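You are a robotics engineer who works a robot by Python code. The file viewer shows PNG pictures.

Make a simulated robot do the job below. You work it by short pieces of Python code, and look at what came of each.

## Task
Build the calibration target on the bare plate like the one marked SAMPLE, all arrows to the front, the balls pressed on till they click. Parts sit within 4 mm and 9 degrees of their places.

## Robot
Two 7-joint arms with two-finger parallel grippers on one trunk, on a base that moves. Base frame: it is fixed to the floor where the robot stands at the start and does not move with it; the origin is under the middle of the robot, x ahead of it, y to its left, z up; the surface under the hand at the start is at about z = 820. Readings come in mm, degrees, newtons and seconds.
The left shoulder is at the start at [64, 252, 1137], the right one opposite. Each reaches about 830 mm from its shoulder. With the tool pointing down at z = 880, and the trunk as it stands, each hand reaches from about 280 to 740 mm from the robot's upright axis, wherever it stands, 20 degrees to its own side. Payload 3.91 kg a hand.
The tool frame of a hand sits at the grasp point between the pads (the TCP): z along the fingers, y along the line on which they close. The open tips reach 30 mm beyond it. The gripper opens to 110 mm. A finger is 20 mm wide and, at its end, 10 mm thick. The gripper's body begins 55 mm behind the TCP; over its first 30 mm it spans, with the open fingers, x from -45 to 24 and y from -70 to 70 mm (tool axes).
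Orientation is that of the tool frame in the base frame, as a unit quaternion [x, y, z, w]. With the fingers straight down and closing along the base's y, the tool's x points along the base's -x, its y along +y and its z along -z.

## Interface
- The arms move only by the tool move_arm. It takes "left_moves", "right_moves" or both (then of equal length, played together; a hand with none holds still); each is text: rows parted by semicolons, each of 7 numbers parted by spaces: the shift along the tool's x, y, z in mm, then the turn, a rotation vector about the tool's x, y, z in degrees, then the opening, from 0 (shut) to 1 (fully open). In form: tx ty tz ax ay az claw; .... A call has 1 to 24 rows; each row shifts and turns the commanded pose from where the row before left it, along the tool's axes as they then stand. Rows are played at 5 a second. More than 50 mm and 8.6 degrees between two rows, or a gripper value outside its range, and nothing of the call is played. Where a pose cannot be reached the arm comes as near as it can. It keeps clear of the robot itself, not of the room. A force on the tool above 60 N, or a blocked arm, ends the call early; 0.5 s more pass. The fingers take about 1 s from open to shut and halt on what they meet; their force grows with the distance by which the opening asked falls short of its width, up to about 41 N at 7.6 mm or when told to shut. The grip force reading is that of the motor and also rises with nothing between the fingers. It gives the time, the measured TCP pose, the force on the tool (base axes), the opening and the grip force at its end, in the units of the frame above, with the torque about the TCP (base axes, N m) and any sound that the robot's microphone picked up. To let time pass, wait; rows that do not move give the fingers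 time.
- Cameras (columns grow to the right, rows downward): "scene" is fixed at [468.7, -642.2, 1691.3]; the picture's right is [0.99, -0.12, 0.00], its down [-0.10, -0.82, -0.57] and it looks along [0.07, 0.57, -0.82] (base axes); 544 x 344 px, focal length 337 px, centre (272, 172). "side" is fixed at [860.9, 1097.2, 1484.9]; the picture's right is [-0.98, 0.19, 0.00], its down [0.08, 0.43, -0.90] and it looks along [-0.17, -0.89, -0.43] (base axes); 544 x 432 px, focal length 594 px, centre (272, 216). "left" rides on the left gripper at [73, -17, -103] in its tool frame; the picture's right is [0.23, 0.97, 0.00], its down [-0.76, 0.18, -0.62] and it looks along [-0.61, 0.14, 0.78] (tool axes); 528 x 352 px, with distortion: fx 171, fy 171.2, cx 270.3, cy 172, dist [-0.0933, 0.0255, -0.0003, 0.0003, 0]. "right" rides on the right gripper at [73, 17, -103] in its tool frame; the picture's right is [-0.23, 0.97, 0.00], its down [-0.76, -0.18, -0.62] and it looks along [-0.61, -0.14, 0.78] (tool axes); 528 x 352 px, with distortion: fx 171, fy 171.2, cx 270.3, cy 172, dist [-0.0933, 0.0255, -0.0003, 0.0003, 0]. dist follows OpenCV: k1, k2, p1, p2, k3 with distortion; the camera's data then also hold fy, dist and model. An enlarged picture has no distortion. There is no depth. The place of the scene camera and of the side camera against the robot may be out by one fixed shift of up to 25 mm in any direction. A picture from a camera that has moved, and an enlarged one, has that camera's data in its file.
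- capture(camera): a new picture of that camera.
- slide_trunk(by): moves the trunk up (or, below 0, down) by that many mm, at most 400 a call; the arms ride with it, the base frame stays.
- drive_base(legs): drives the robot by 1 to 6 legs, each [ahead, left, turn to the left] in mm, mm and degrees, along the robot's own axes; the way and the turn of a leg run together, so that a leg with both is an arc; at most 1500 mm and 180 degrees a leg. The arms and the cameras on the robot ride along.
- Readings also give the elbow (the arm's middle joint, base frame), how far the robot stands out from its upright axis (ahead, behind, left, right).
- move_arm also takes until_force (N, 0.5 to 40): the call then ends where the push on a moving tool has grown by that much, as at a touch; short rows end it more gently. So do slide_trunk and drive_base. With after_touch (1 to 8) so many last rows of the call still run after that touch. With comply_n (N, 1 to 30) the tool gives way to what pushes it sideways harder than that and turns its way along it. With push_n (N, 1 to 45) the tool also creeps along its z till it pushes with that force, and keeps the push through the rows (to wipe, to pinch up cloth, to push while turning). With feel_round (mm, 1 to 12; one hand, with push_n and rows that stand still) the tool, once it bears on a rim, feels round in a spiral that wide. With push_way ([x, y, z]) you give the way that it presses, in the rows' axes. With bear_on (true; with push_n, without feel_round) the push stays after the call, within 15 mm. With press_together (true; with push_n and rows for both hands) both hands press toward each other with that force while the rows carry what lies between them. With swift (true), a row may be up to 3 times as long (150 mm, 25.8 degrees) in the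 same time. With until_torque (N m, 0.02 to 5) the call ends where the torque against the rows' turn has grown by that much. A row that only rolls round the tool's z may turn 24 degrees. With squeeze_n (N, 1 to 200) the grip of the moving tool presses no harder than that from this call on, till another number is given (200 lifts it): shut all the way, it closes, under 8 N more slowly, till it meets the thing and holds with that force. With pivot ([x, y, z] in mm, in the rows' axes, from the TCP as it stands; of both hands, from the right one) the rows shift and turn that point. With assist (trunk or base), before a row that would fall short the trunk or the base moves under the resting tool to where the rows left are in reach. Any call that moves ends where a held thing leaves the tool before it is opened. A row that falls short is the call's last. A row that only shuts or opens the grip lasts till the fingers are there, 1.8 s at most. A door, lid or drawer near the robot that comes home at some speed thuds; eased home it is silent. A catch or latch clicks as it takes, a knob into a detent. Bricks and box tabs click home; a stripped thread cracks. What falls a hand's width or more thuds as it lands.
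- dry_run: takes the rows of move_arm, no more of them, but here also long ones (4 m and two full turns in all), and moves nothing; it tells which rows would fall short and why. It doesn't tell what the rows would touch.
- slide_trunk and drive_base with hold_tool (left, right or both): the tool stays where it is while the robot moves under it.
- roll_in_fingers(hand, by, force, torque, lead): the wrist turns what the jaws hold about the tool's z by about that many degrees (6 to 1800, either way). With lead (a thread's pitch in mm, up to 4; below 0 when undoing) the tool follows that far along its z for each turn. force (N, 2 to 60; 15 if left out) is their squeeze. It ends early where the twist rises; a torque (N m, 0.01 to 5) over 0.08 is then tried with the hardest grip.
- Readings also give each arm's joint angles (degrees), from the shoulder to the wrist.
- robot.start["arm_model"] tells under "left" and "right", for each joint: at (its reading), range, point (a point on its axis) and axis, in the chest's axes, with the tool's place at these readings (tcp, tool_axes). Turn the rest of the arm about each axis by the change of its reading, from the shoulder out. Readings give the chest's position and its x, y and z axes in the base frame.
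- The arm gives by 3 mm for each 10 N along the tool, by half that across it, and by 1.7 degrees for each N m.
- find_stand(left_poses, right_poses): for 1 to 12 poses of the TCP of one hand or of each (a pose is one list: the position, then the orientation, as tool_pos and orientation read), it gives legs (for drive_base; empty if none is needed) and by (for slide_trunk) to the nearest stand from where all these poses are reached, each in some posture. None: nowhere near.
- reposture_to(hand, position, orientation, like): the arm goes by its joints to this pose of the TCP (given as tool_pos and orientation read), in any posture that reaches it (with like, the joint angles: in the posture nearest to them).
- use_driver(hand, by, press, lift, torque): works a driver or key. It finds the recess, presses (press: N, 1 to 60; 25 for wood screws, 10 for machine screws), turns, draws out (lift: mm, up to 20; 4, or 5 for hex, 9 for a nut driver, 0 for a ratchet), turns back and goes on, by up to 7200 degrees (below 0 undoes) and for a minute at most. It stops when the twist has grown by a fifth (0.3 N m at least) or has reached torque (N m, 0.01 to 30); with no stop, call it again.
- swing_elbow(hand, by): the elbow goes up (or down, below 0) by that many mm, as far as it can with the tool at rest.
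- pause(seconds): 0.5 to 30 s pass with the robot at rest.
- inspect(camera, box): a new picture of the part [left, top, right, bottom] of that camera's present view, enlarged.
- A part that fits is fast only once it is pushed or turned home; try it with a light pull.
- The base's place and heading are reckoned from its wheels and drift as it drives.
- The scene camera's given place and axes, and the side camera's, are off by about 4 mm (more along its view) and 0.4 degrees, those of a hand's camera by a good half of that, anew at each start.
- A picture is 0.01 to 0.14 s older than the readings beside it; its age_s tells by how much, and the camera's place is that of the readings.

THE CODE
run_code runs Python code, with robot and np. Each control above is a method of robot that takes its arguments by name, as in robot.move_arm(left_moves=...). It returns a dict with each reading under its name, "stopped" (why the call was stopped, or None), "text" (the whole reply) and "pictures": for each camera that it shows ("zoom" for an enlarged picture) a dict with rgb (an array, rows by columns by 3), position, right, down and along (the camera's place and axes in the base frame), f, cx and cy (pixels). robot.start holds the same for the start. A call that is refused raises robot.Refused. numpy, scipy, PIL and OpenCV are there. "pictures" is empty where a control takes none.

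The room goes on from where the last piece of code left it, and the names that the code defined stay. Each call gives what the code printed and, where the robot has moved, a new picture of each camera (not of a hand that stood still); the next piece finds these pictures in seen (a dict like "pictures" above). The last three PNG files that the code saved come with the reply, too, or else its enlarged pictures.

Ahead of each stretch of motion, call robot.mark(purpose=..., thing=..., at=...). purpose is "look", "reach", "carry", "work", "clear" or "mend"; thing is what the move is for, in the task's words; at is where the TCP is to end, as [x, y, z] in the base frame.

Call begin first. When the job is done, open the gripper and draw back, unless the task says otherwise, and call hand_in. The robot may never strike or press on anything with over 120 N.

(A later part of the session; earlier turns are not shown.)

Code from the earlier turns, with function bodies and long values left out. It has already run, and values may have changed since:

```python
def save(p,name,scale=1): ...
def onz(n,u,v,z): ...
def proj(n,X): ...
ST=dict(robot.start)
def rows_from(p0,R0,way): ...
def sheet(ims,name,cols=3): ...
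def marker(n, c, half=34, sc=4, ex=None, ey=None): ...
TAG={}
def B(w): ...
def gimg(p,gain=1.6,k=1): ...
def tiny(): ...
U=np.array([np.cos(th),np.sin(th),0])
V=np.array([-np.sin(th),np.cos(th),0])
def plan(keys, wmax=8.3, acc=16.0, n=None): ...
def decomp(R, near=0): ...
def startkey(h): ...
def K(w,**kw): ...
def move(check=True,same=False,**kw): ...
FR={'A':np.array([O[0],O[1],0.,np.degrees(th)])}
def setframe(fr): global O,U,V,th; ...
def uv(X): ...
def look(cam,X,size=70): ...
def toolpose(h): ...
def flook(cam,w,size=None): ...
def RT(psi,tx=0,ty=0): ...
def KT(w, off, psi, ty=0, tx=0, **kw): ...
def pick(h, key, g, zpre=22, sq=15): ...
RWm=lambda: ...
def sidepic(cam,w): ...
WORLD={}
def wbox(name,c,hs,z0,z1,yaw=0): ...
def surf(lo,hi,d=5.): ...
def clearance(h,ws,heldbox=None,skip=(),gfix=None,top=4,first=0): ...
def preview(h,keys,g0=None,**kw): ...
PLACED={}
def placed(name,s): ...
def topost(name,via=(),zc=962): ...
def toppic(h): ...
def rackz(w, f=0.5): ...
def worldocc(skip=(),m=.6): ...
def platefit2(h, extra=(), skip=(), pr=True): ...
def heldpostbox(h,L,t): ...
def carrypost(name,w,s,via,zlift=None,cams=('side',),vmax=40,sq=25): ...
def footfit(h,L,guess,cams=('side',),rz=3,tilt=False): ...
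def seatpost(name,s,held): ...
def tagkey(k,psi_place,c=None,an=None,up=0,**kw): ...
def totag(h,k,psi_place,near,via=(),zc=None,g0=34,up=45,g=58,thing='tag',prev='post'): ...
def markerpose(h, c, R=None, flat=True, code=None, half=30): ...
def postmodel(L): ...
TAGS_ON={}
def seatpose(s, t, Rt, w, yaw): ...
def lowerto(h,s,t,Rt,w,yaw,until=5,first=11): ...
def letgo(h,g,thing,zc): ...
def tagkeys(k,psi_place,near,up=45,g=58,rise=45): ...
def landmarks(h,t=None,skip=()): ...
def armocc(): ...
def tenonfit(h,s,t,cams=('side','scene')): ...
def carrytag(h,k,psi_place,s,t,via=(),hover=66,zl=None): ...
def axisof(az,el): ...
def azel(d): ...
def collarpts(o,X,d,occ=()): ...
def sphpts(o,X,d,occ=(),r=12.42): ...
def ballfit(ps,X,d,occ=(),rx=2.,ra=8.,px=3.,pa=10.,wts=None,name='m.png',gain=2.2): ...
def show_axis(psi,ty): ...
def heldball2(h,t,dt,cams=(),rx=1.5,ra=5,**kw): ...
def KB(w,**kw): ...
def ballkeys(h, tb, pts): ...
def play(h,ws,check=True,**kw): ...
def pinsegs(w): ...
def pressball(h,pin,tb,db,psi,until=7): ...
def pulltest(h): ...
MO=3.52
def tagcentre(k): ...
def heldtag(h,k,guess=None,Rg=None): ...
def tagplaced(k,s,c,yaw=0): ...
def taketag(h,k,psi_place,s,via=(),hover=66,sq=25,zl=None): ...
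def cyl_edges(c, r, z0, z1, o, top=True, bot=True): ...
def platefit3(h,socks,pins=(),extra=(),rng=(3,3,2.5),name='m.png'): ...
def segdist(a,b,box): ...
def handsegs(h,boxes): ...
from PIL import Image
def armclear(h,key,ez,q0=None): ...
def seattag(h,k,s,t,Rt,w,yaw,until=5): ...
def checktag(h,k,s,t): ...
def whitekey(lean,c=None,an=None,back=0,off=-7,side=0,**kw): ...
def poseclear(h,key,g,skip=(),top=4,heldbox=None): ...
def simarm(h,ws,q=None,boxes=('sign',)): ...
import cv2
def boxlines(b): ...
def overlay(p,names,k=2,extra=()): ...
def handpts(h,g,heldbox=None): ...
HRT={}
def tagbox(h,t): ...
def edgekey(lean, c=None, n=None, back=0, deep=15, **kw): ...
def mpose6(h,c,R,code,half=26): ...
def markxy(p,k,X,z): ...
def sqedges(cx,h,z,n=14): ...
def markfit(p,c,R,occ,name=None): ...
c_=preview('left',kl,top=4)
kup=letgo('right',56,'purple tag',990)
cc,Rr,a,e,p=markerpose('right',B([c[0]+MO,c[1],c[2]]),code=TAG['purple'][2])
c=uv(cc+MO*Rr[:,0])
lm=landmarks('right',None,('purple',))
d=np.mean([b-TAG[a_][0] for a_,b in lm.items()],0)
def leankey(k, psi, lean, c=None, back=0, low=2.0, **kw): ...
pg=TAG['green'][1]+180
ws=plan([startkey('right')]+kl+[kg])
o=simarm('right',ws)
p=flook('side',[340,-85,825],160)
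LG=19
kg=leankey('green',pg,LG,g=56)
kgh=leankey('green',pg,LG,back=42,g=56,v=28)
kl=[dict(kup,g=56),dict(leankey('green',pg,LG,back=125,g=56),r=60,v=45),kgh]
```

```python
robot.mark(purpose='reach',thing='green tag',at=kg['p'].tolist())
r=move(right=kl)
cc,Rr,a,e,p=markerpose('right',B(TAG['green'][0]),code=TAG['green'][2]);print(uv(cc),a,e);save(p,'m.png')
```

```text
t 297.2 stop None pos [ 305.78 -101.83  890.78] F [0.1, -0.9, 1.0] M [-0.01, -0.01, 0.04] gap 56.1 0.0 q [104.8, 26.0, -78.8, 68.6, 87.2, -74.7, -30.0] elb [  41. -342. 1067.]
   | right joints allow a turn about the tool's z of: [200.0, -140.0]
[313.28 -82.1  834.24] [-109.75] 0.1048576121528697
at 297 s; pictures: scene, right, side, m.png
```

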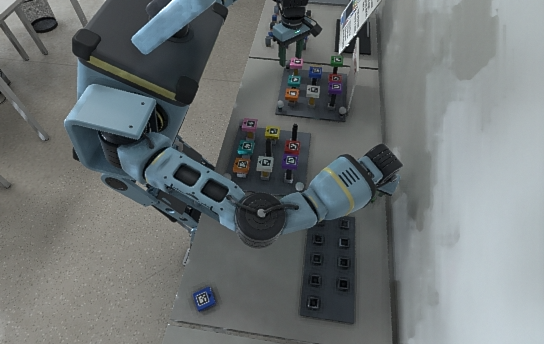

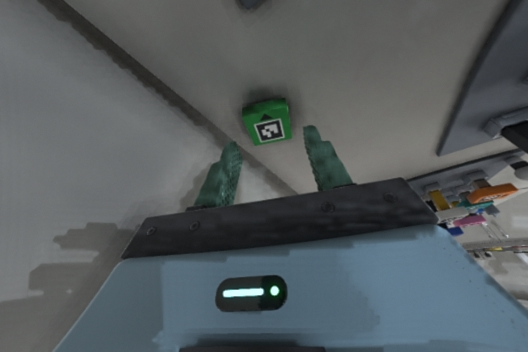

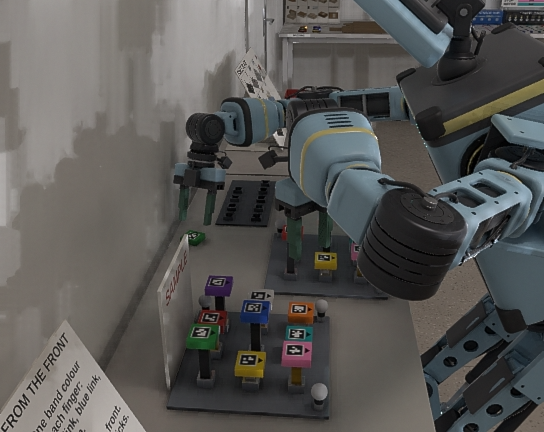

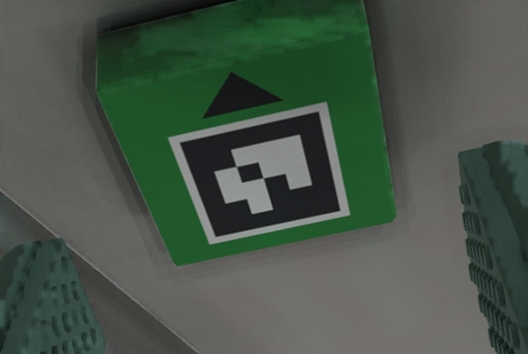

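```python
cg=uv(cc+MO*Rr[:,0]);pg=a[0]+180;kg=leankey('green',pg,LG,c=cg,low=1.8,g=56)
r=pick('right',kg,56,zpre=20,sq=35);assert not r['stopped'] and 41<ST['right_finger_gap']<45
p0,R0=toolpose('right');cc,Rr,a,e,p=mpose6('right',cc,Rr,TAG['green'][2]);save(p,'m.png')
t=R0.T@(cc+MO*Rr[:,0]-p0);Rt=R0.T@Rr;print(t,a,e);HRT['right']=Rt
HELD=t+surf([-22,-22,-15],[22,22,0],4)@Rt.T
s=(1,1);tp,tR=seatpose(s,t,Rt,[72,72],0);psi,tx,ty=decomp(tR,0);print(uv(tp),psi,tx,ty)
k0=startkey('right');kh=dict(p=tp+[0,0,9+50],psi=psi,tx=tx,ty=ty,g=0,v=32)
kl=[dict(k0,p=k0['p']-R0@[0,0,55],r=30,v=28),dict(p=B([185,-10,1000]),r=70,v=38),kh]
ws=plan([k0]+kl+[dict(kh,p=tp)]);o=simarm('right',ws)
for x in o[::3]+o[-1:]: print(x)
preview('right',kl+[dict(kh,p=tp+[0,0,12])],heldbox=HELD,skip=('green','table'),gfix=44,top=7);move(right=kl+[dict(kh,p=tp)],check='only');
```

```text
t 299.5 stop None pos [310.36 -91.76 852.28] F [0.5, -0.9, 0.2] M [0.02, 0.01, -0.01] gap 43.2 31.5 q [102.8, 23.1, -81.3, 64.2, 86.3, -70.7, -31.1] elb [  40. -329. 1059.]
   | right joints allow a turn about the tool's z of: [200.0, -140.0]
[-0.38  0.17 19.87] [ 0.02  0.02 -0.24] 0.012409943896415143
[ 65.3   71.82 944.61] 0.12237291248276921 0.009668147948437626 -18.625941045634015
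(array([103.,  24., -81.,  66.,  87., -71., -31.]), array([  39., -331., 1060.]), array([ 288., -151., 1041.]), 396)
(array([109.,  29., -81.,  81.,  85., -76., -10.]), array([  33., -360., 1090.]), array([ 247., -138., 1108.]), 392)
(array([115.,  27., -82., 100.,  78., -82.,  36.]), array([  41., -347., 1121.]), array([ 158.,  -65., 1161.]), 351)
(array([118.,  17., -82., 110.,  76., -93.,  76.]), array([  57., -294., 1140.]), array([  71.,   12., 1182.]), 333)
(array([117.,   7., -86., 113.,  73., -99., 104.]), array([  64., -231., 1130.]), array([   6.,   71., 1154.]), 324)
(array([114.,   7., -89., 113.,  70., -97., 105.]), array([  64., -231., 1114.]), array([   5.,   72., 1125.]), 312)
clear 14 rows [(4.9, ('held', 'k2'), 13), (8.3, ('body', 'wall'), 0), (15.5, ('finger', 'k2'), 13), (16.5, ('wrist', 'wall'), 0), (22.3, ('finger', 'wall'), 0), (29.1, ('finger', 'red'), 13), (34.0, ('held', 'wall'), 0)]
15 rows: every row is in reach
at 300 s; pictures: scene, right, side, m.png
```

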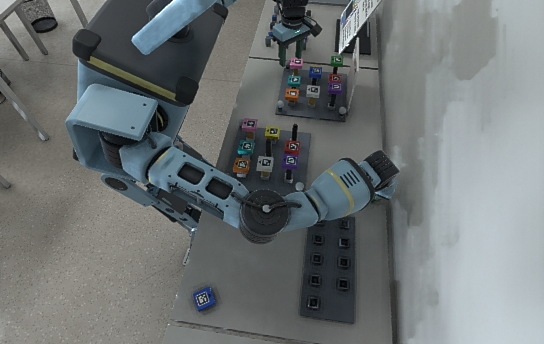

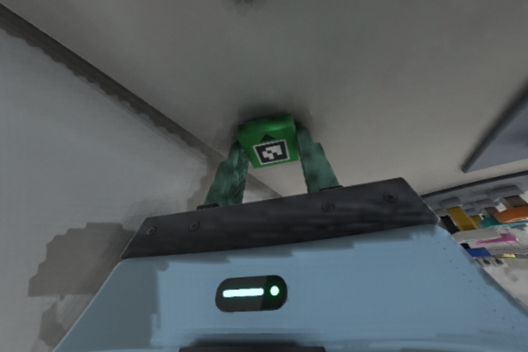

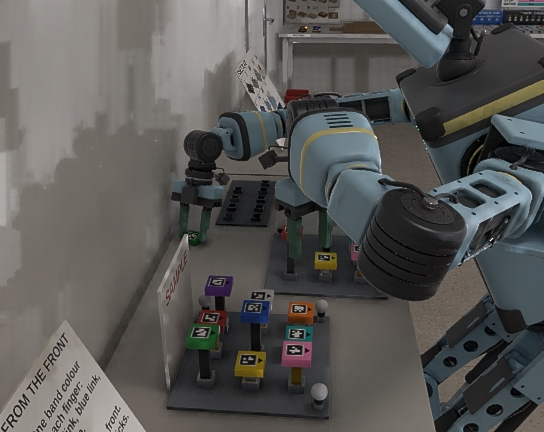

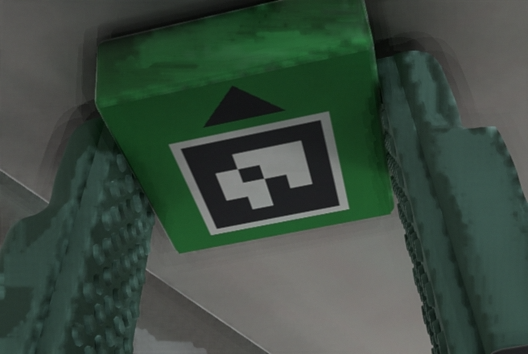

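```python
robot.mark(purpose='carry',thing='green tag',at=tp.tolist())
r=move(right=kl);assert not r['stopped']
del WORLD['green']
t,Rt=heldtag('right','green',t,Rt);HRT['right']=Rt
lm=landmarks('right',t,('green',));print({a_:(b-TAG[a_][0]).round(2).tolist() for a_,b in lm.items()})
platefit2('right',[tagbox('right',t)])
lm=landmarks('right',t,('green',));print({a_:(b-TAG[a_][0]).round(2).tolist() for a_,b in lm.items()})
w,yaw,_=tenonfit('right',s,t);print(w,yaw)
```

```text
t 302.8 stop None pos [  67.58   71.26 1001.28] F [-1.2, 0.3, -0.6] M [-0.02, -0.01, 0.0] gap 43.2 32.1 q [120.7, 6.3, -84.7, 111.6, 77.6, -99.0, 104.0] elb [  63. -232. 1159.]
   | right joints allow a turn about the tool's z of: [70.0, -270.0]
tag top centre in tool [-0.31  0.17 19.85] yaw [ 0.02 -0.01 -0.05] res 0.01 | free tilt [ 0.02 -0.02 -0.06] 0.01
{'purple': [1.7, 0.51, 1.66], 'red': [1.45, 0.72, 1.85], 'white': [1.79, 0.44, 1.75], 'S_white': [1.32, 0.08, 0.99]}
plate [ 1.79 -0.39  1.74 -0.01] [12.6  8.7] med 0.07 {(0, -1): 18, (0, 0): 15, (1, -1): 20, (1, 0): 21, (1, 1): 26}
{'purple': [-0.13, 0.41, -0.08], 'red': [-0.35, 0.58, -0.05], 'white': [-0.02, 0.31, 0.0], 'S_white': [-0.56, -0.0, -0.75]}
fit [-0.17 -0.49  0.25] scores [0.74] [146]
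[ 71.83  71.51 826.  ] 0.2471738009668475
at 303 s; pictures: scene, right, side, m.png
```

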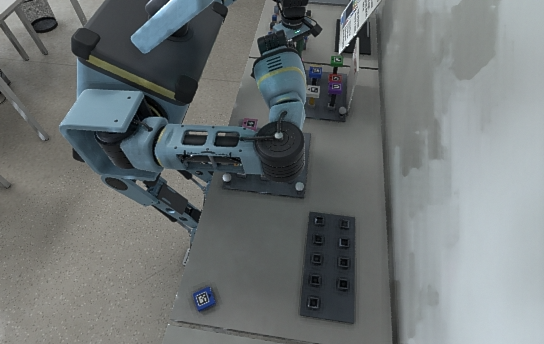

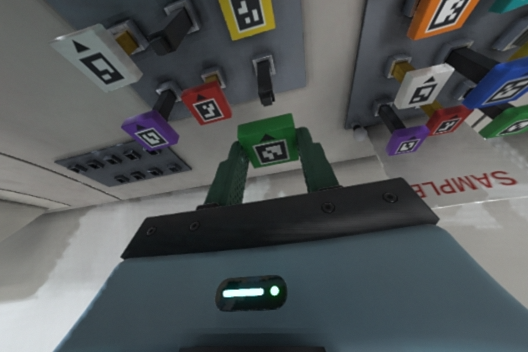

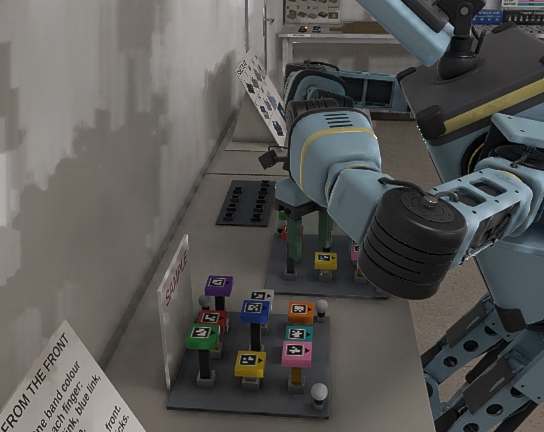

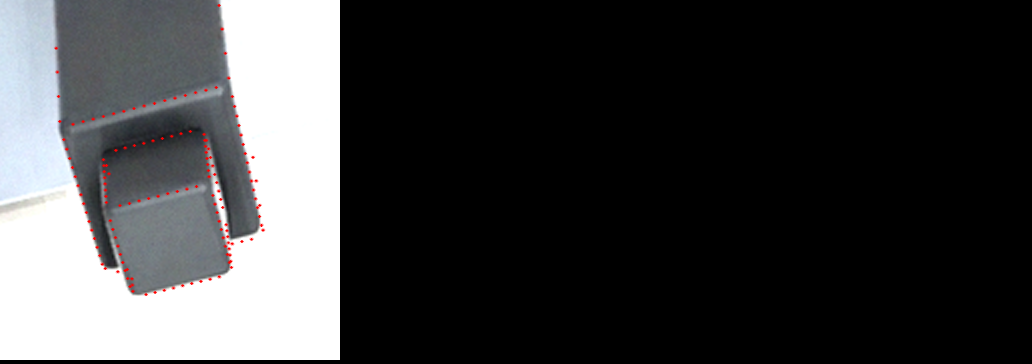

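```python
_heldtag=heldtag
def heldtag(h,k,guess=None,Rg=None): return _heldtag(h,k,guess,HRT.get(h) if Rg is None else Rg)
w=np.array([71.88,71.6,826]);c=seattag('right','green',(1,1),t,Rt,w,0.15);tiny()
```

```text
marks {'purple': [75.58, -71.77, 925.73], 'red': [75.58, 0.08, 901.94], 'white': [3.9, -72.29, 901.91], 'S_white': [117.74, 257.89, 902.05]}
t 304.0 stop None pos [ 62.6   71.91 956.14] F [-0.5, 0.5, 0.3] M [0.0, 0.03, 0.05] gap 43.2 31.5 q [116.5, 6.5, -88.8, 112.8, 71.7, -96.2, 105.6] elb [  60. -232. 1130.]
   | right joints allow a turn about the tool's z of: [70.0, -280.0]
tag top centre in tool [-0.31  0.16 19.85] yaw [0. 0. 0.] res 0.01 | free tilt [-0.01 -0.   -0.  ] 0.0
marks moved [[-0.73, 0.64, -1.26], [-0.57, 0.77, -1.19], [-0.83, 0.91, -1.27], [0.32, 0.64, -1.01]]
plate [-0.35  1.25 -1.08 -0.19] [12.61  8.7 ] med 0.061 {(0, -1): 16, (0, 0): 23, (1, -1): 18, (1, 0): 23, (1, 1): 26}
frame shift [-0.66  0.76 -1.21] rims said [-0.69  1.1  -1.08]
shift [  0.26  -0.57 -14.61]
t 306.4 stop stopped in row 9 (right hand): the force on the tool changed by as much as was asked; the commanded pose now lies on the row's line, as far along as the tool got pos [ 64.79  71.59 943.55] F [1.0, 0.3, 1.0] M [-0.02, -0.01, 0.04] gap 43.2 31.5 q [115.2, 6.4, -90.1, 112.4, 70.5, -95.5, 104.9] elb [  62. -230. 1122.]
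   | right joints allow a turn about the tool's z of: [70.0, -280.0]
   | stopped in row 9 (right hand): the force on the tool changed by as much as was asked; the commanded pose now lies on the row's line, as far along as the tool got
tag top centre in tool [-0.32  0.17 19.86] yaw [-0.01  0.01  0.  ] res 0.01 | free tilt [ 0. -0.  0.] 0.0
tag top at [ 72.29  72.02 926.63] seat 925.9
at 306 s; pictures: scene, right, side, none.png
```

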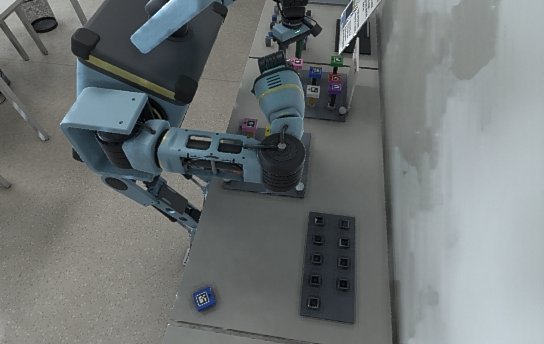

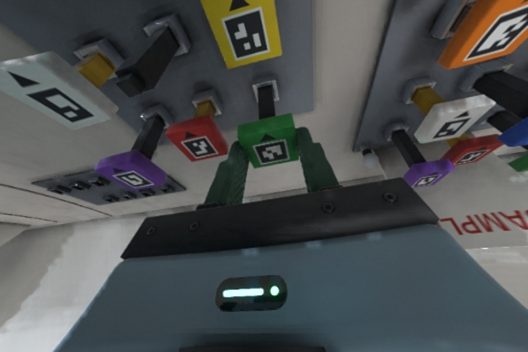

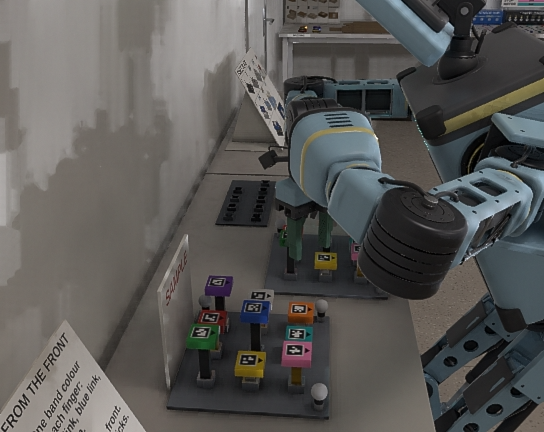

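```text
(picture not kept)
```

```python
lm=landmarks('right',t,('green',));d=np.median([b-TAG[a_][0] for a_,b in lm.items()],0);print(d,c-d);assert abs((c-d)[2]-925.9)<1.5
kup=letgo('right',56,'green tag',995);HRT.pop('right')
cc,Rr,a,e,p=markerpose('right',B([c[0]+MO,c[1],c[2]]),code=TAG['green'][2]);c=uv(cc+MO*Rr[:,0])
lm=landmarks('right',None,('green',));d=np.median([b-TAG[a_][0] for a_,b in lm.items()],0);print(c-d,a,e)
tagplaced('green',(1,1),c-d,a[0]%360-180)
setframe(FR['B'])
kb=tagkey('blue',180,near=30,g=58)
kl=[dict(kup,g=56),dict(p=B([35,-230,1010]),r=120,v=45)]+tagkeys('blue',180,30)
ws=plan([startkey('right')]+kl+[kb]);o=simarm('right',ws)
for x in o[::3]+o[-1:]: print(x)
preview('right',kl,top=6);move(right=kl+[kb],check='only');tiny()
```

```text
[0.14 0.76 0.53] [ 72.16  71.26 926.1 ]
[ 72.    71.18 926.09] [-179.56] 0.03706541746504399
(array([116.,   6., -89., 112.,  72., -96., 105.]), array([  64., -231., 1128.]), array([   6.,   72., 1134.]), 314)
(array([119.,  19., -83., 123.,  80., -98.,  98.]), array([  54., -306., 1148.]), array([   6.,   -3., 1181.]), 379)
(array([117.,  45., -78., 136.,  87., -96.,  78.]), array([ -14., -442., 1141.]), array([   7., -138., 1191.]), 481)
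(array([114.,  74., -75., 142.,  94., -93.,  48.]), array([-147., -537., 1135.]), array([ -10., -265., 1185.]), 591)
(array([109., 101., -78., 143.,  94., -89.,  14.]), array([-301., -559., 1144.]), array([ -54., -375., 1156.]), 699)
(array([105., 116., -88., 137.,  87., -80., -11.]), array([-382., -541., 1158.]), array([ -91., -452., 1104.]), 775)
(array([101., 112., -99., 135.,  77., -69.,  -8.]), array([-362., -547., 1155.]), array([ -91., -452., 1041.]), 770)
(array([101., 112., -99., 135.,  77., -69.,  -8.]), array([-362., -547., 1155.]), array([ -91., -452., 1041.]), 770)
clear 18 rows [(4.4, ('finger', 'green'), 0), (19.3, ('finger', 'k2'), 0), (19.4, ('finger', 'red'), 0), (33.4, ('finger', 'blue'), 17), (34.6, ('finger', 'y1'), 0), (42.2, ('finger', 'purple'), 4)]
19 rows: every row is in reach
at 307 s; pictures: scene, right, side, none.png
```

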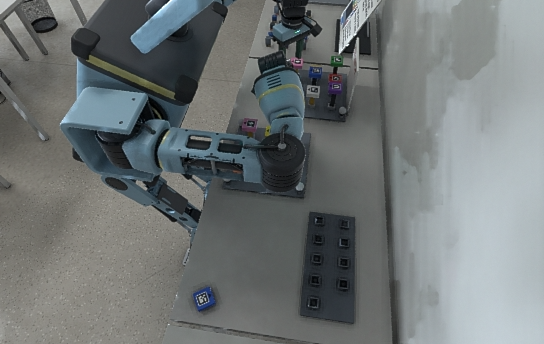

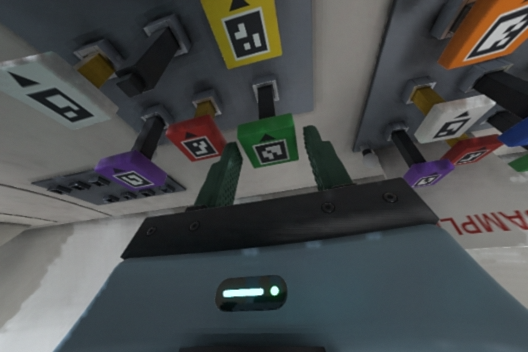

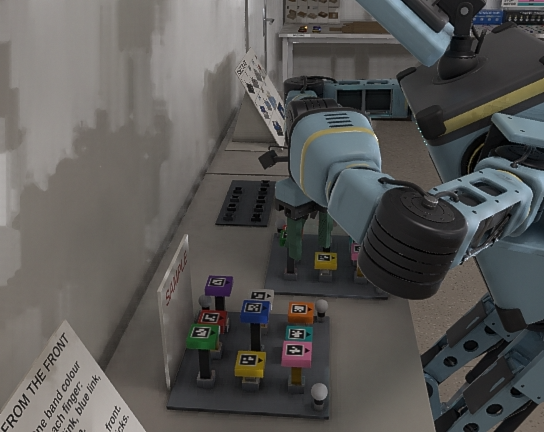

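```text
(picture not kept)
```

```python
kl=[dict(kup,g=56),K([55,-230,1010],r=120,v=45,psi=15,ty=0),dict(p=B([-15,-400,985]),r=70,v=45),tagkey('blue',180,near=30,up=45,g=58,v=34)]
ws=plan([startkey('right')]+kl+[kb]);o=simarm('right',ws);print(max(x[0][3] for x in o),o[-1])
c_=preview('right',kl,top=5,first=1);assert c_>3.5
robot.mark(purpose='reach',thing='blue tag',at=kb['p'].tolist())
r=move(right=kl)
cc,Rr,a,e,p=markerpose('right',B(TAG['blue'][0]),code=TAG['blue'][2]);print(uv(cc),a,e);save(p,'m.png')
via=[dict(p=B([-10,-390,960]),r=60,v=38),dict(p=B([35,-200,1018]),r=90,v=40)]
k0=startkey('right');ws=plan([k0,kb])+plan([kb,dict(kb,p=kb['p']+[0,0,40],r=25,v=30)]+via+[K([0,0,1018],psi=180,g=0,v=36)])+plan([K([0,0,1018],psi=180,g=0),K([0,0,944],psi=180,g=0)])
o=simarm('right',ws)
for x in o[::4]+o[-1:]: print(x)
sel=list(range(len(ws)-1,-1,-2))[::-1];print(robot.dry_run(right_moves=rows_from(*toolpose('right'),[ws[i] for i in sel]))['text'])
```

```text
137.0 (array([ 99., 112., -97., 135.,  77., -69.,  -8.]), array([-360., -548., 1158.]), array([ -91., -452., 1041.]), 770)
clear 18 rows [(6.0, ('finger', 'green'), 1), (22.8, ('finger', 'k2'), 1), (30.5, ('finger', 'red'), 1), (33.4, ('finger', 'blue'), 17), (42.5, ('finger', 'purple'), 4)]
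t 311.0 stop None pos [ -94.76 -454.55  893.98] F [-0.7, 0.1, -0.3] M [0.02, -0.02, -0.02] gap 57.2 0.1 q [101.2, 115.6, -89.3, 137.1, 84.4, -75.5, -10.6] elb [-382. -540. 1165.]
   | right joints allow a turn about the tool's z of: [180.0, -160.0]
[ -93.86 -453.84  833.55] [33.24] 0.059338095206925345
(array([101., 115., -90., 137.,  84., -75., -10.]), array([-378., -541., 1163.]), array([ -94., -453., 1079.]), 774)
(array([ 99., 112., -95., 135.,  79., -70.,  -9.]), array([-364., -546., 1159.]), array([ -91., -452., 1049.]), 770)
(array([104., 103., -80., 136.,  90., -86., -21.]), array([-312., -557., 1146.]), array([ -40., -413., 1124.]), 721)
(array([109.,  82., -73., 136.,  96., -97., -33.]), array([-195., -552., 1130.]), array([   6., -322., 1171.]), 631)
(array([ 114.,   59.,  -72.,  134.,  100., -102.,  -43.]), array([ -74., -497., 1129.]), array([  25., -213., 1199.]), 537)
(array([ 116.,   36.,  -73.,  130.,  100., -103.,  -56.]), array([  15., -399., 1134.]), array([  17., -100., 1208.]), 453)
(array([ 117.,   18.,  -75.,  123.,   98., -103.,  -72.]), array([  55., -300., 1136.]), array([   1.,   -5., 1208.]), 397)
(array([ 112.,   18.,  -80.,  124.,   90., -100.,  -74.]), array([  55., -299., 1106.]), array([  -0.,   -0., 1158.]), 372)
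(array([109.,  18., -83., 124.,  87., -98., -74.]), array([  53., -301., 1092.]), array([  -0.,   -0., 1134.]), 363)
every row is in reach
at 311 s; pictures: scene, right, side, m.png
```

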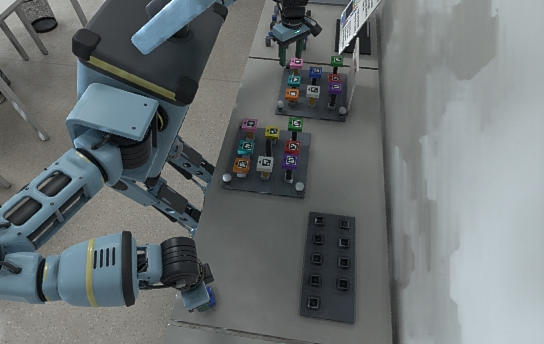

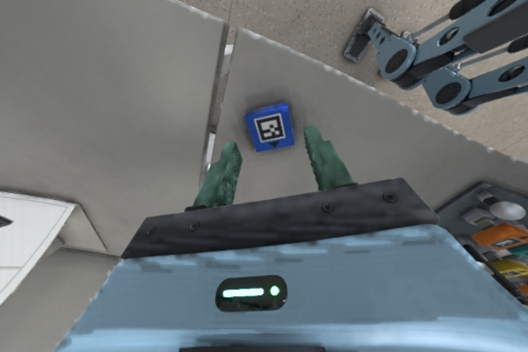

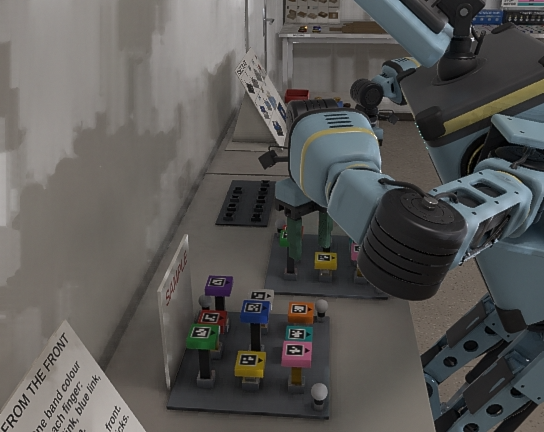

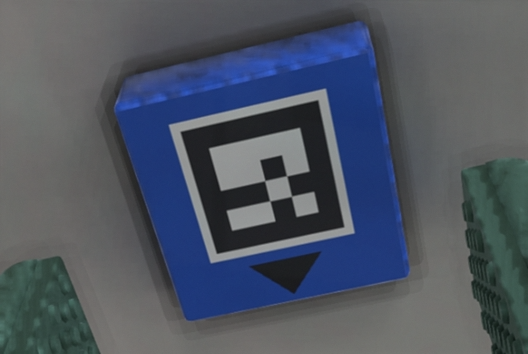

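```python
s=(0,0);t,Rt,w,yaw=taketag('right','blue',180,s,via=via,sq=33,zl=892)
lm=landmarks('right',t,('blue',));print({a_:(b-TAG[a_][0]).round(2).tolist() for a_,b in lm.items()})
```

```text
blue [ -90.92 -451.92  833.55] [33.24]
t 313.0 stop None pos [ -90.14 -452.18  850.88] F [-0.8, -0.6, 0.4] M [0.02, -0.02, 0.01] gap 43.3 30.9 q [100.0, 111.3, -98.1, 134.5, 77.3, -69.3, -7.8] elb [-359. -547. 1158.]
   | right joints allow a turn about the tool's z of: [180.0, -160.0]
tag top centre in tool [ 0.13  0.07 17.17] yaw [-0.06] res 0.14 | free tilt [-0.04 -0.02 -0.31] 0.01
clear 22 rows []
t 317.7 stop None pos [   1.61   -0.15 1018.18] F [-0.1, 0.8, 0.0] M [0.02, -0.03, 0.0] gap 43.3 30.8 q [120.3, 18.2, -79.4, 122.6, 99.0, -98.1, -74.1] elb [  53. -298. 1161.]
   | right joints allow a turn about the tool's z of: [250.0, -100.0]
tag top centre in tool [-0.05  0.05 21.03] yaw [-0.09] res 0.04 | free tilt [-0.1  -0.02  0.05] 0.03
plate [ 1.37 -2.3  -0.21  0.  ] [12.6  8.7] med 0.045 {(0, 0): 21, (1, 1): 15}
fit [ 0.23 -0.17 -0.01] scores [0.67] [88]
post [  0.23  -0.17 826.  ] -0.008248840006874023
{'red': [0.15, 0.76, -0.4], 'green': [0.36, 0.51, -0.86], 'yellow': [0.06, 0.09, -0.04], 'white': [0.43, 0.52, -0.07]}
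at 318 s; pictures: scene, right, side, m.png
```

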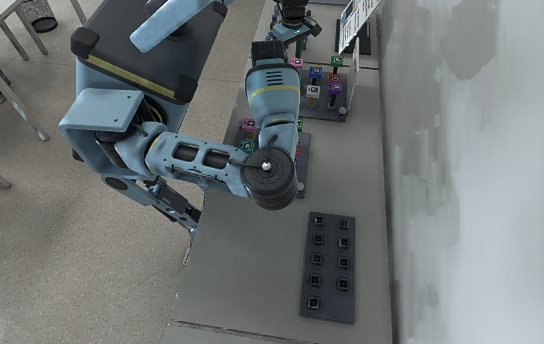

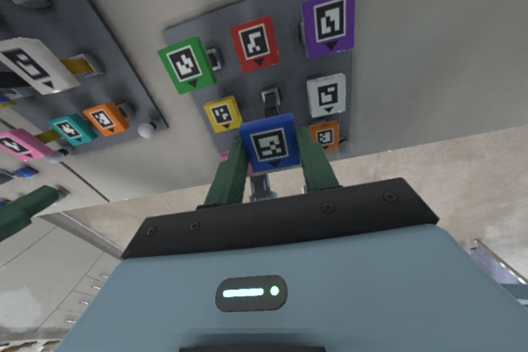

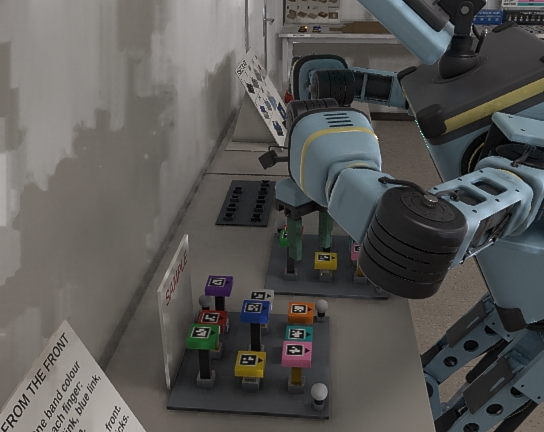

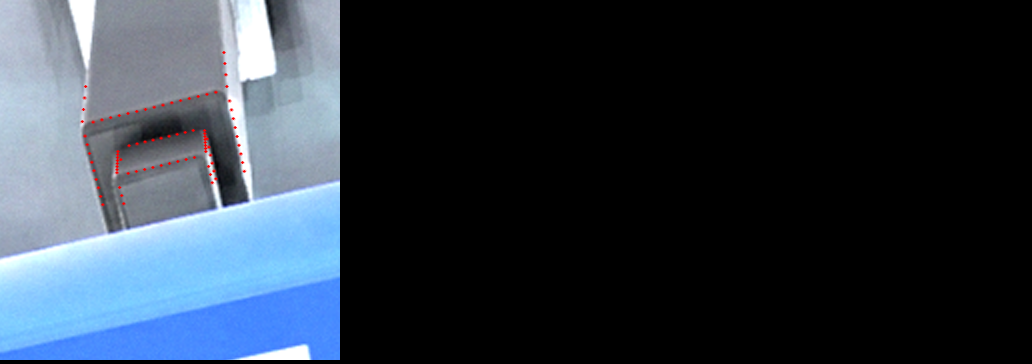

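```python
w=np.array([0.1,-0.1,826]);c=seattag('right','blue',(0,0),t,Rt,w,0.);tiny()
lm=landmarks('right',t,('blue',));d=np.median([b-TAG[a_][0] for a_,b in lm.items()],0);print(d,c-d)
```

```text
marks {'red': [76.07, 0.26, 901.6], 'green': [75.88, 71.69, 925.23], 'yellow': [4.64, 72.16, 877.46], 'white': [4.35, -72.08, 901.83]}
t 318.9 stop None pos [ -0.46   1.33 960.49] F [0.4, 0.5, 0.3] M [0.03, -0.03, 0.04] gap 43.3 30.5 q [114.5, 19.0, -84.7, 124.2, 90.6, -94.6, -74.6] elb [  52. -301. 1128.]
   | right joints allow a turn about the tool's z of: [240.0, -90.0]
tag top centre in tool [-0.04  0.05 20.99] yaw [-0.09] res 0.03 | free tilt [-0.09  0.01  0.06] 0.0
marks moved [[-1.1, 0.51, 0.75], [-1.01, 0.4, 0.92], [-0.92, 0.75, 0.62], [-1.16, 0.58, 0.52]]
plate [-0.73  0.99  0.46  0.04] [12.62  8.7 ] med 0.09 {(0, 0): 19, (1, -1): 12, (1, 1): 17}
frame shift [-1.04  0.57  0.65] rims said [-0.98  0.75  0.46]
shift [  0.1   -0.03 -13.9 ]
t 320.9 stop None pos [  0.17   1.47 945.43] F [0.2, -0.1, 3.0] M [0.0, 0.01, -0.01] gap 43.3 31.5 q [113.2, 18.8, -86.3, 124.1, 88.5, -94.1, -74.6] elb [  53. -302. 1116.]
   | right joints allow a turn about the tool's z of: [250.0, -90.0]
tag top centre in tool [-0.04  0.05 20.98] yaw [-0.09] res 0.04 | free tilt [-0.09 -0.01  0.05] 0.02
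tag top at [ -0.22  -1.3  925.93] seat 925.9
[-0.32 -0.69 -0.  ] [  0.11  -0.61 925.93]
at 321 s; pictures: scene, right, side, none.png
```

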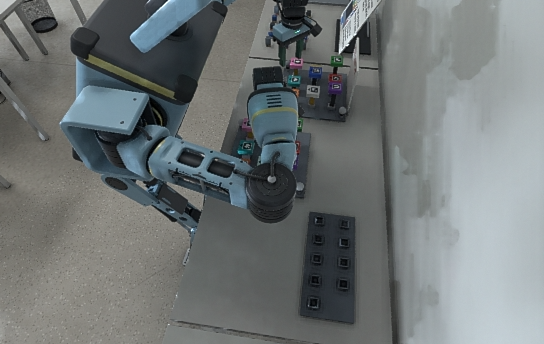

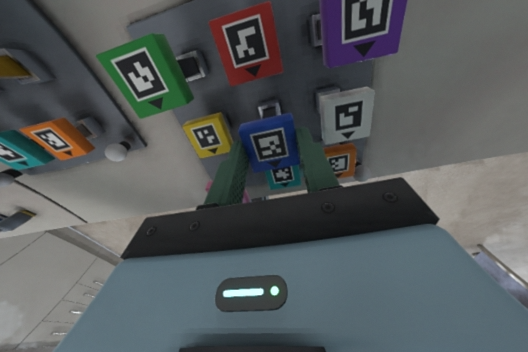

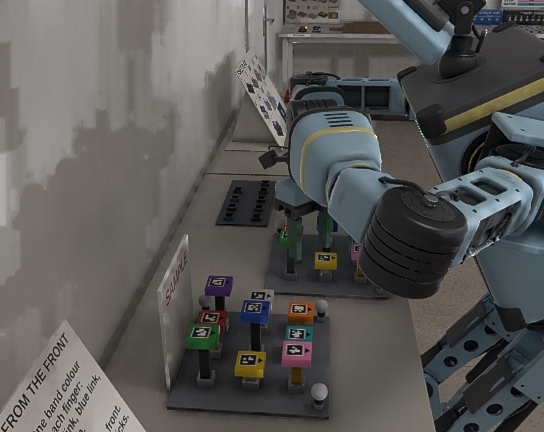

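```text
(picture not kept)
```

```python
kup=letgo('right',56,'blue tag',1010)
tagplaced('blue',(0,0),c-d)
setframe(FR['B'])
kr=[dict(kup,g=56,r=35),K([20,-330,1070],psi=130,g=110,v=45)]
kl=[K([-60,400,1070],psi=135,g=110,v=30)]
for h,ks in(('right',kr),('left',kl)):
    o=simarm(h,plan([startkey(h)]+ks));print(h,max(x[0][3] for x in o),o[-1]);preview(h,ks,first=1)
robot.mark(purpose='clear',thing='calibration target',at=kr[-1]['p'].tolist())
r=move(right=kr,left=kl,same=True)
p=flook('scene',[0,0,880],330);Image.fromarray(gimg(p,1.2,2)).save('a.png')
p=flook('scene',[114,330,880],330);Image.fromarray(gimg(p,1.2,2)).save('b.png')
p=flook('side',[55,165,880],480);Image.fromarray(gimg(p,1.3,2)).save('c.png')
```

```text
right 135.0 (array([ 122.,   78.,  -70.,  128.,  107., -109.,  -76.]), array([-174., -545., 1153.]), array([  20., -330., 1260.]), 662)
clear 12 rows [(6.1, ('finger', 'blue'), 1), (21.7, ('finger', 'k3'), 1), (30.0, ('finger', 'white'), 1), (40.4, ('finger', 'purple'), 1)]
left 140.0 (array([134.,  91., -77., 140., -66., 109.,   8.]), array([-254.,  612., 1148.]), array([ -60.,  400., 1260.]), 391)
clear 8 rows []
t 324.3 stop None pos [ -60.6   398.54 1070.38] F [-0.3, 0.0, 0.3] M [-0.02, 0.0, 0.02] gap 108.8 0.1 q [132.4, 90.7, -75.0, 140.1, -65.8, 109.3, 8.2] elb [-251.  610. 1148.]
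   | left joints allow a turn about the tool's z of: [180.0, -160.0]
   | right joints allow a turn about the tool's z of: [250.0, -90.0]
t 324.3 stop None pos [  19.77 -328.93 1068.58] F [-0.6, -0.2, 1.2] M [0.02, -0.01, 0.04] gap 109.1 0.1 q [120.5, 78.1, -68.5, 128.4, 107.1, -108.6, -76.2] elb [-174. -543. 1152.]
   | left joints allow a turn about the tool's z of: [180.0, -160.0]
   | right joints allow a turn about the tool's z of: [250.0, -90.0]
at 324 s; pictures: scene, right, left, side, a.png, b.png, c.png
```

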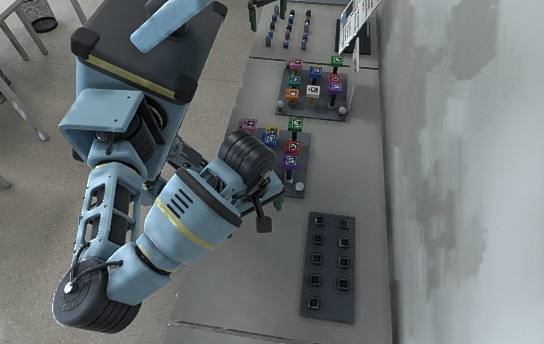

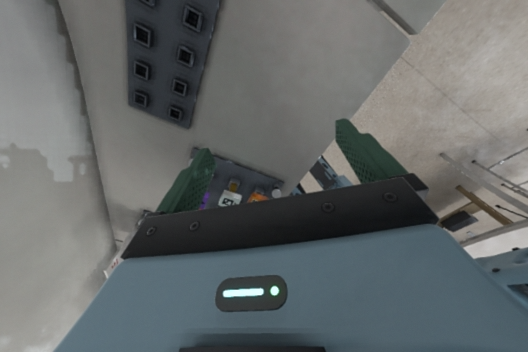

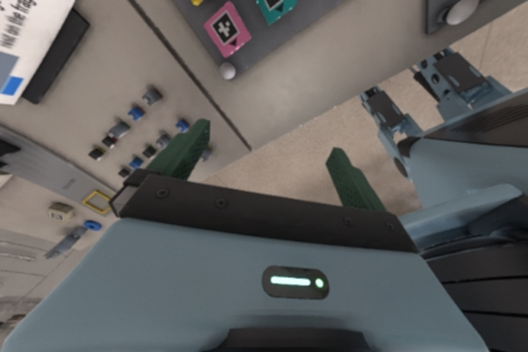

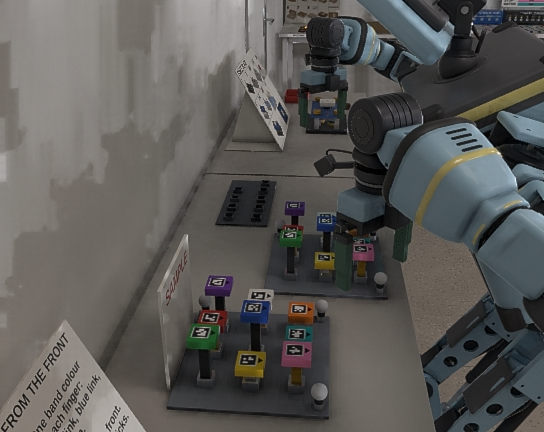

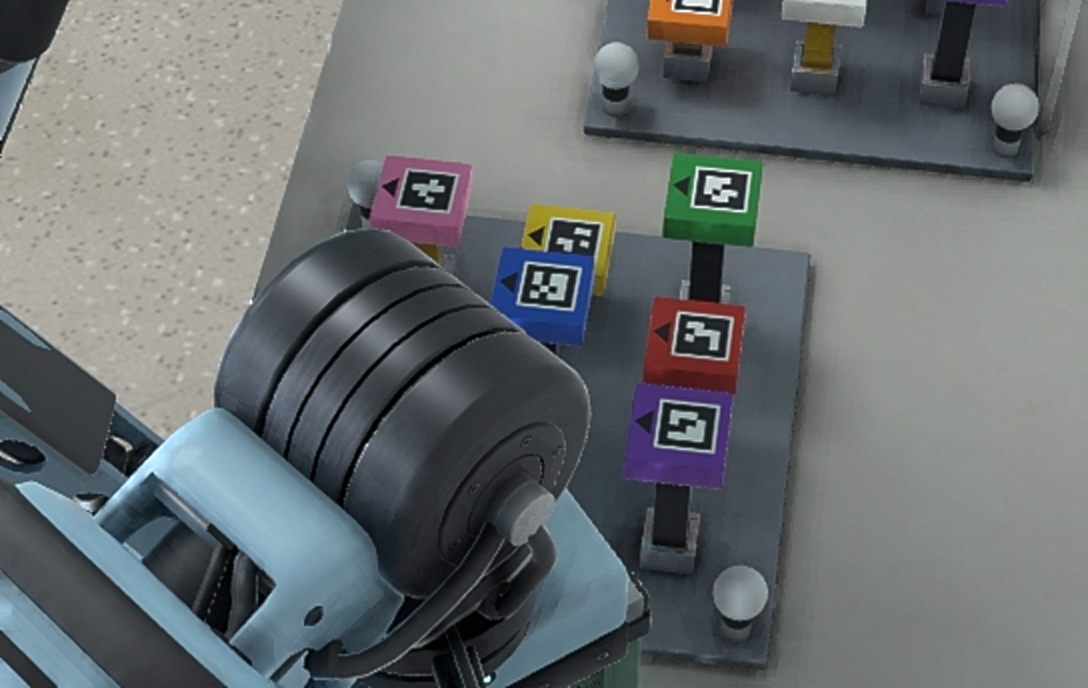

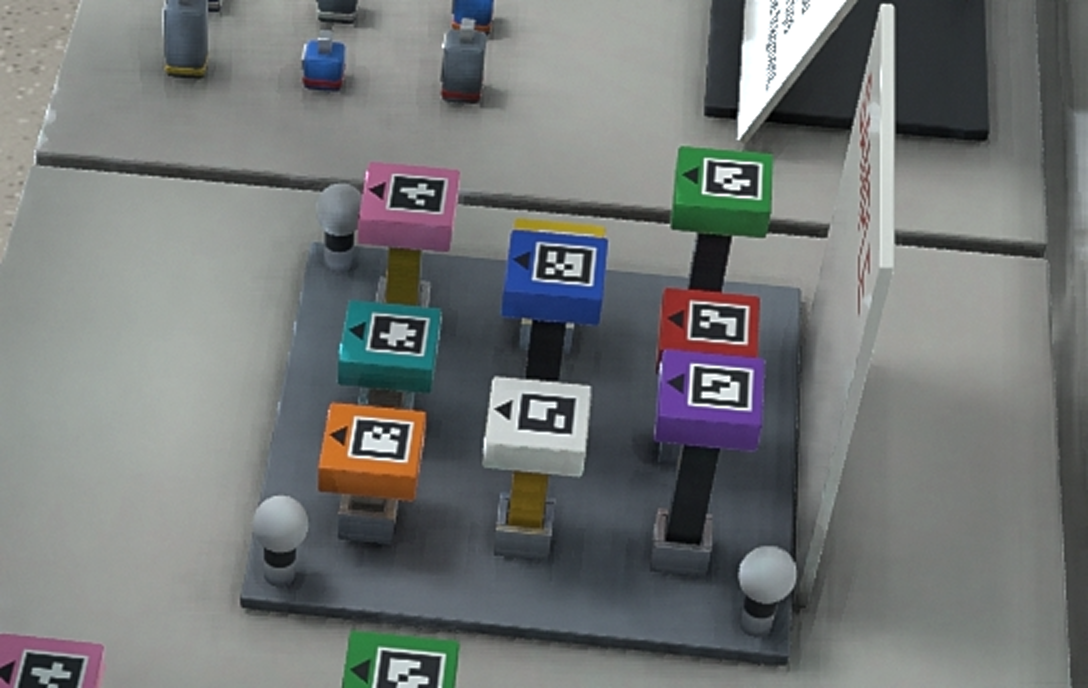

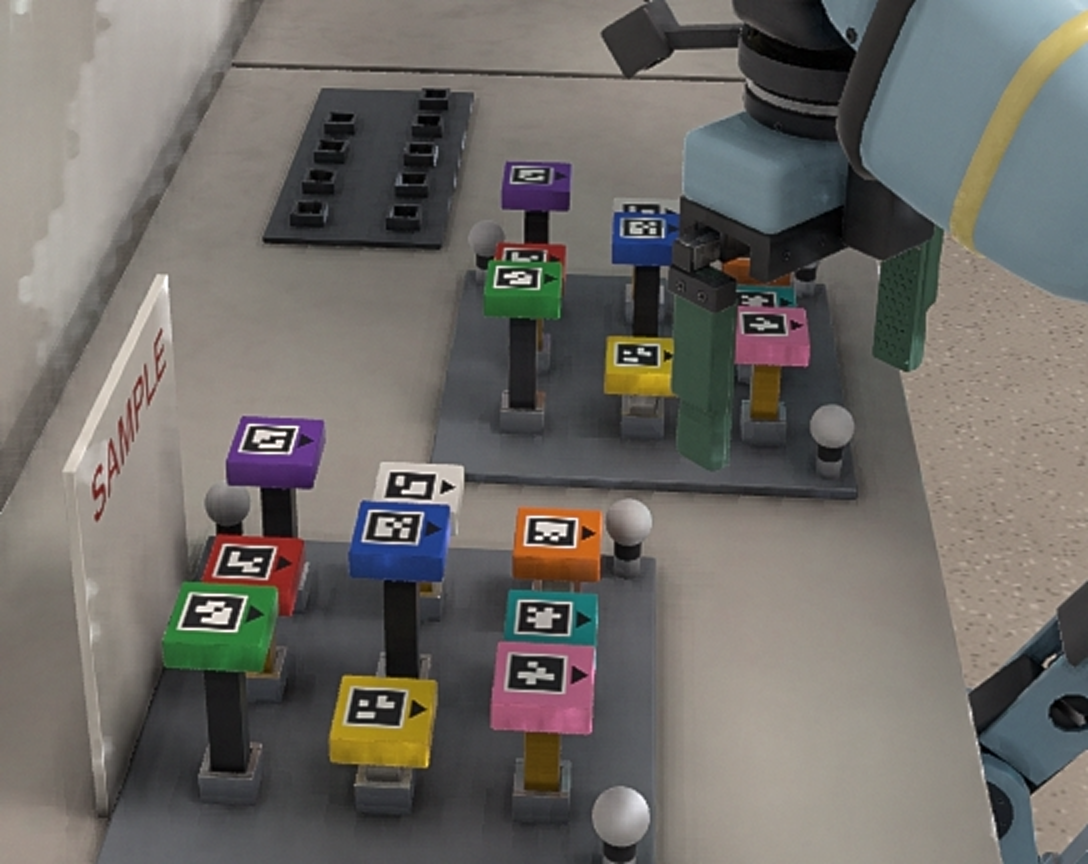

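```python
for k,s in TAGS_ON.items():
    X=B([72*s[0]+MO,72*s[1],826+PLACED[s]+15.9]);o=[]
    for cam in('scene','side','right'):
        try:
            p=flook(cam,uv(X)) if cam!='right' else look('right',X,62)
            i,Q=marker(p,X,half=26,ex=U,ey=V)
            if i!=TAG[k][2]: continue
            P=np.array([uv(onz(p,*q,X[2])) for q in Q]);e=P[0]+P[1]-P[2]-P[3]
            o.append((cam,(P.mean(0)-uv(X))[:2].round(1).tolist(),round(np.degrees(np.arctan2(e[1],e[0]))%360,1)))
        except Exception as ex: pass
    print(k,s,PLACED[s],o)
for k in TAG:
    if k.startswith('S_'):
        X=B(TAG[k][0]);o=[]
        for cam in('scene','side'):
            try:
                p=flook(cam,uv(X));i,Q=marker(p,X,half=26,ex=U,ey=V)
                if i==TAG[k][2]: o.append((cam,(np.mean([uv(onz(p,*q,X[2])) for q in Q],0)-uv(X))[:2].round(1).tolist()))
            except Exception as ex: pass
        print(k,((TAG[k][0]-[114.3+4,329.9,826+16.8])/[72,72,1]).round(1),o)
ims=[]
for cam,w_ in(('side',[-108,112,848]),('side',[6.3,442,848]),('scene',[108,-112,848]),('scene',[222.3,218,848]),('right',[-108,-112,848]),('scene',[6.3,218,848])):
    p=flook(cam,w_) if cam!='right' else look('right',B(w_),90);im=gimg(p,1.3,2);m=(proj(p,B(w_))*2).astype(int)
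    for z in(826,838,871):
        q=proj(p,B([w_[0],w_[1],z]))*2;cv2.circle(im,(int(q[0]),int(q[1])),2,(255,0,0),-1)
    ims.append(cv2.resize(im[max(0,m[1]-170):m[1]+170,max(0,m[0]-150):m[0]+150],(300,340)))
sheet(ims,'m.png',3)
p=look('right',B([-30,-72,870]),200);save(p,'a.png')
```

```text
orange (-1, -1) 36 []
teal (-1, 0) 36 []
yellow (0, 1) 36 [('side', [0.9, 0.2], np.float64(179.9))]
red (1, 0) 60 [('scene', [0.3, -0.5], np.float64(180.5))]
pink (-1, 1) 60 [('scene', [0.2, -0.4], np.float64(180.1)), ('side', [0.0, 0.2], np.float64(179.8))]
white (0, -1) 60 []
purple (1, -1) 84 [('scene', [0.0, -0.6], np.float64(180.5)), ('side', [0.2, 0.5], np.float64(180.2))]
green (1, 1) 84 [('scene', [0.0, -0.9], np.float64(180.6)), ('side', [0.2, -0.8], np.float64(180.3))]
blue (0, 0) 84 [('scene', [-0.2, -1.2], np.float64(180.2)), ('side', [-0.1, -0.4], np.float64(180.0))]
S_orange [-1. -1. 36.] [('scene', [0.1, -0.4]), ('side', [-0.0, 0.8])]
S_white [ 0. -1. 60.] [('scene', [-0.0, -0.4]), ('side', [-0.1, 0.7])]
S_purple [ 1. -1. 84.] [('scene', [-0.1, -0.3]), ('side', [-0.1, 0.5])]
S_blue [ 0.  0. 84.] [('scene', [-0.1, -0.2]), ('side', [-0.1, 0.3])]
S_red [ 1.  0. 60.] [('scene', [0.0, 0.1]), ('side', [-0.0, 0.3])]
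S_teal [-1.  0. 36.] [('scene', [0.1, -0.2]), ('side', [-0.0, 0.5])]
S_pink [-1.  1. 60.] [('scene', [0.1, -0.1]), ('side', [-0.1, 0.2])]
S_green [ 1.  1. 84.] [('scene', [-0.1, 0.4]), ('side', [0.0, -0.0])]
S_yellow [ 0.  1. 36.] [('side', [0.0, 0.2])]
at 324 s; pictures: m.png, a.png
```

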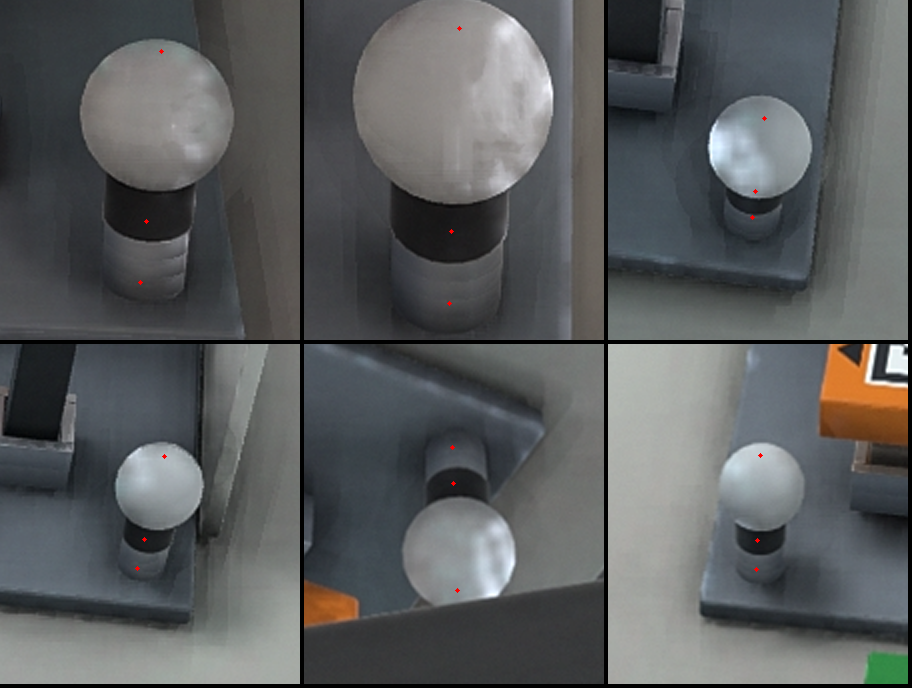

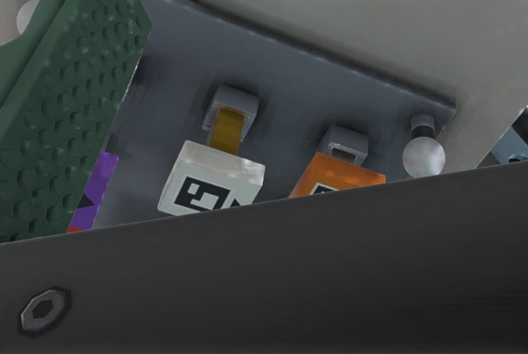

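Request:
hand_in()

```text
Handed in.
```

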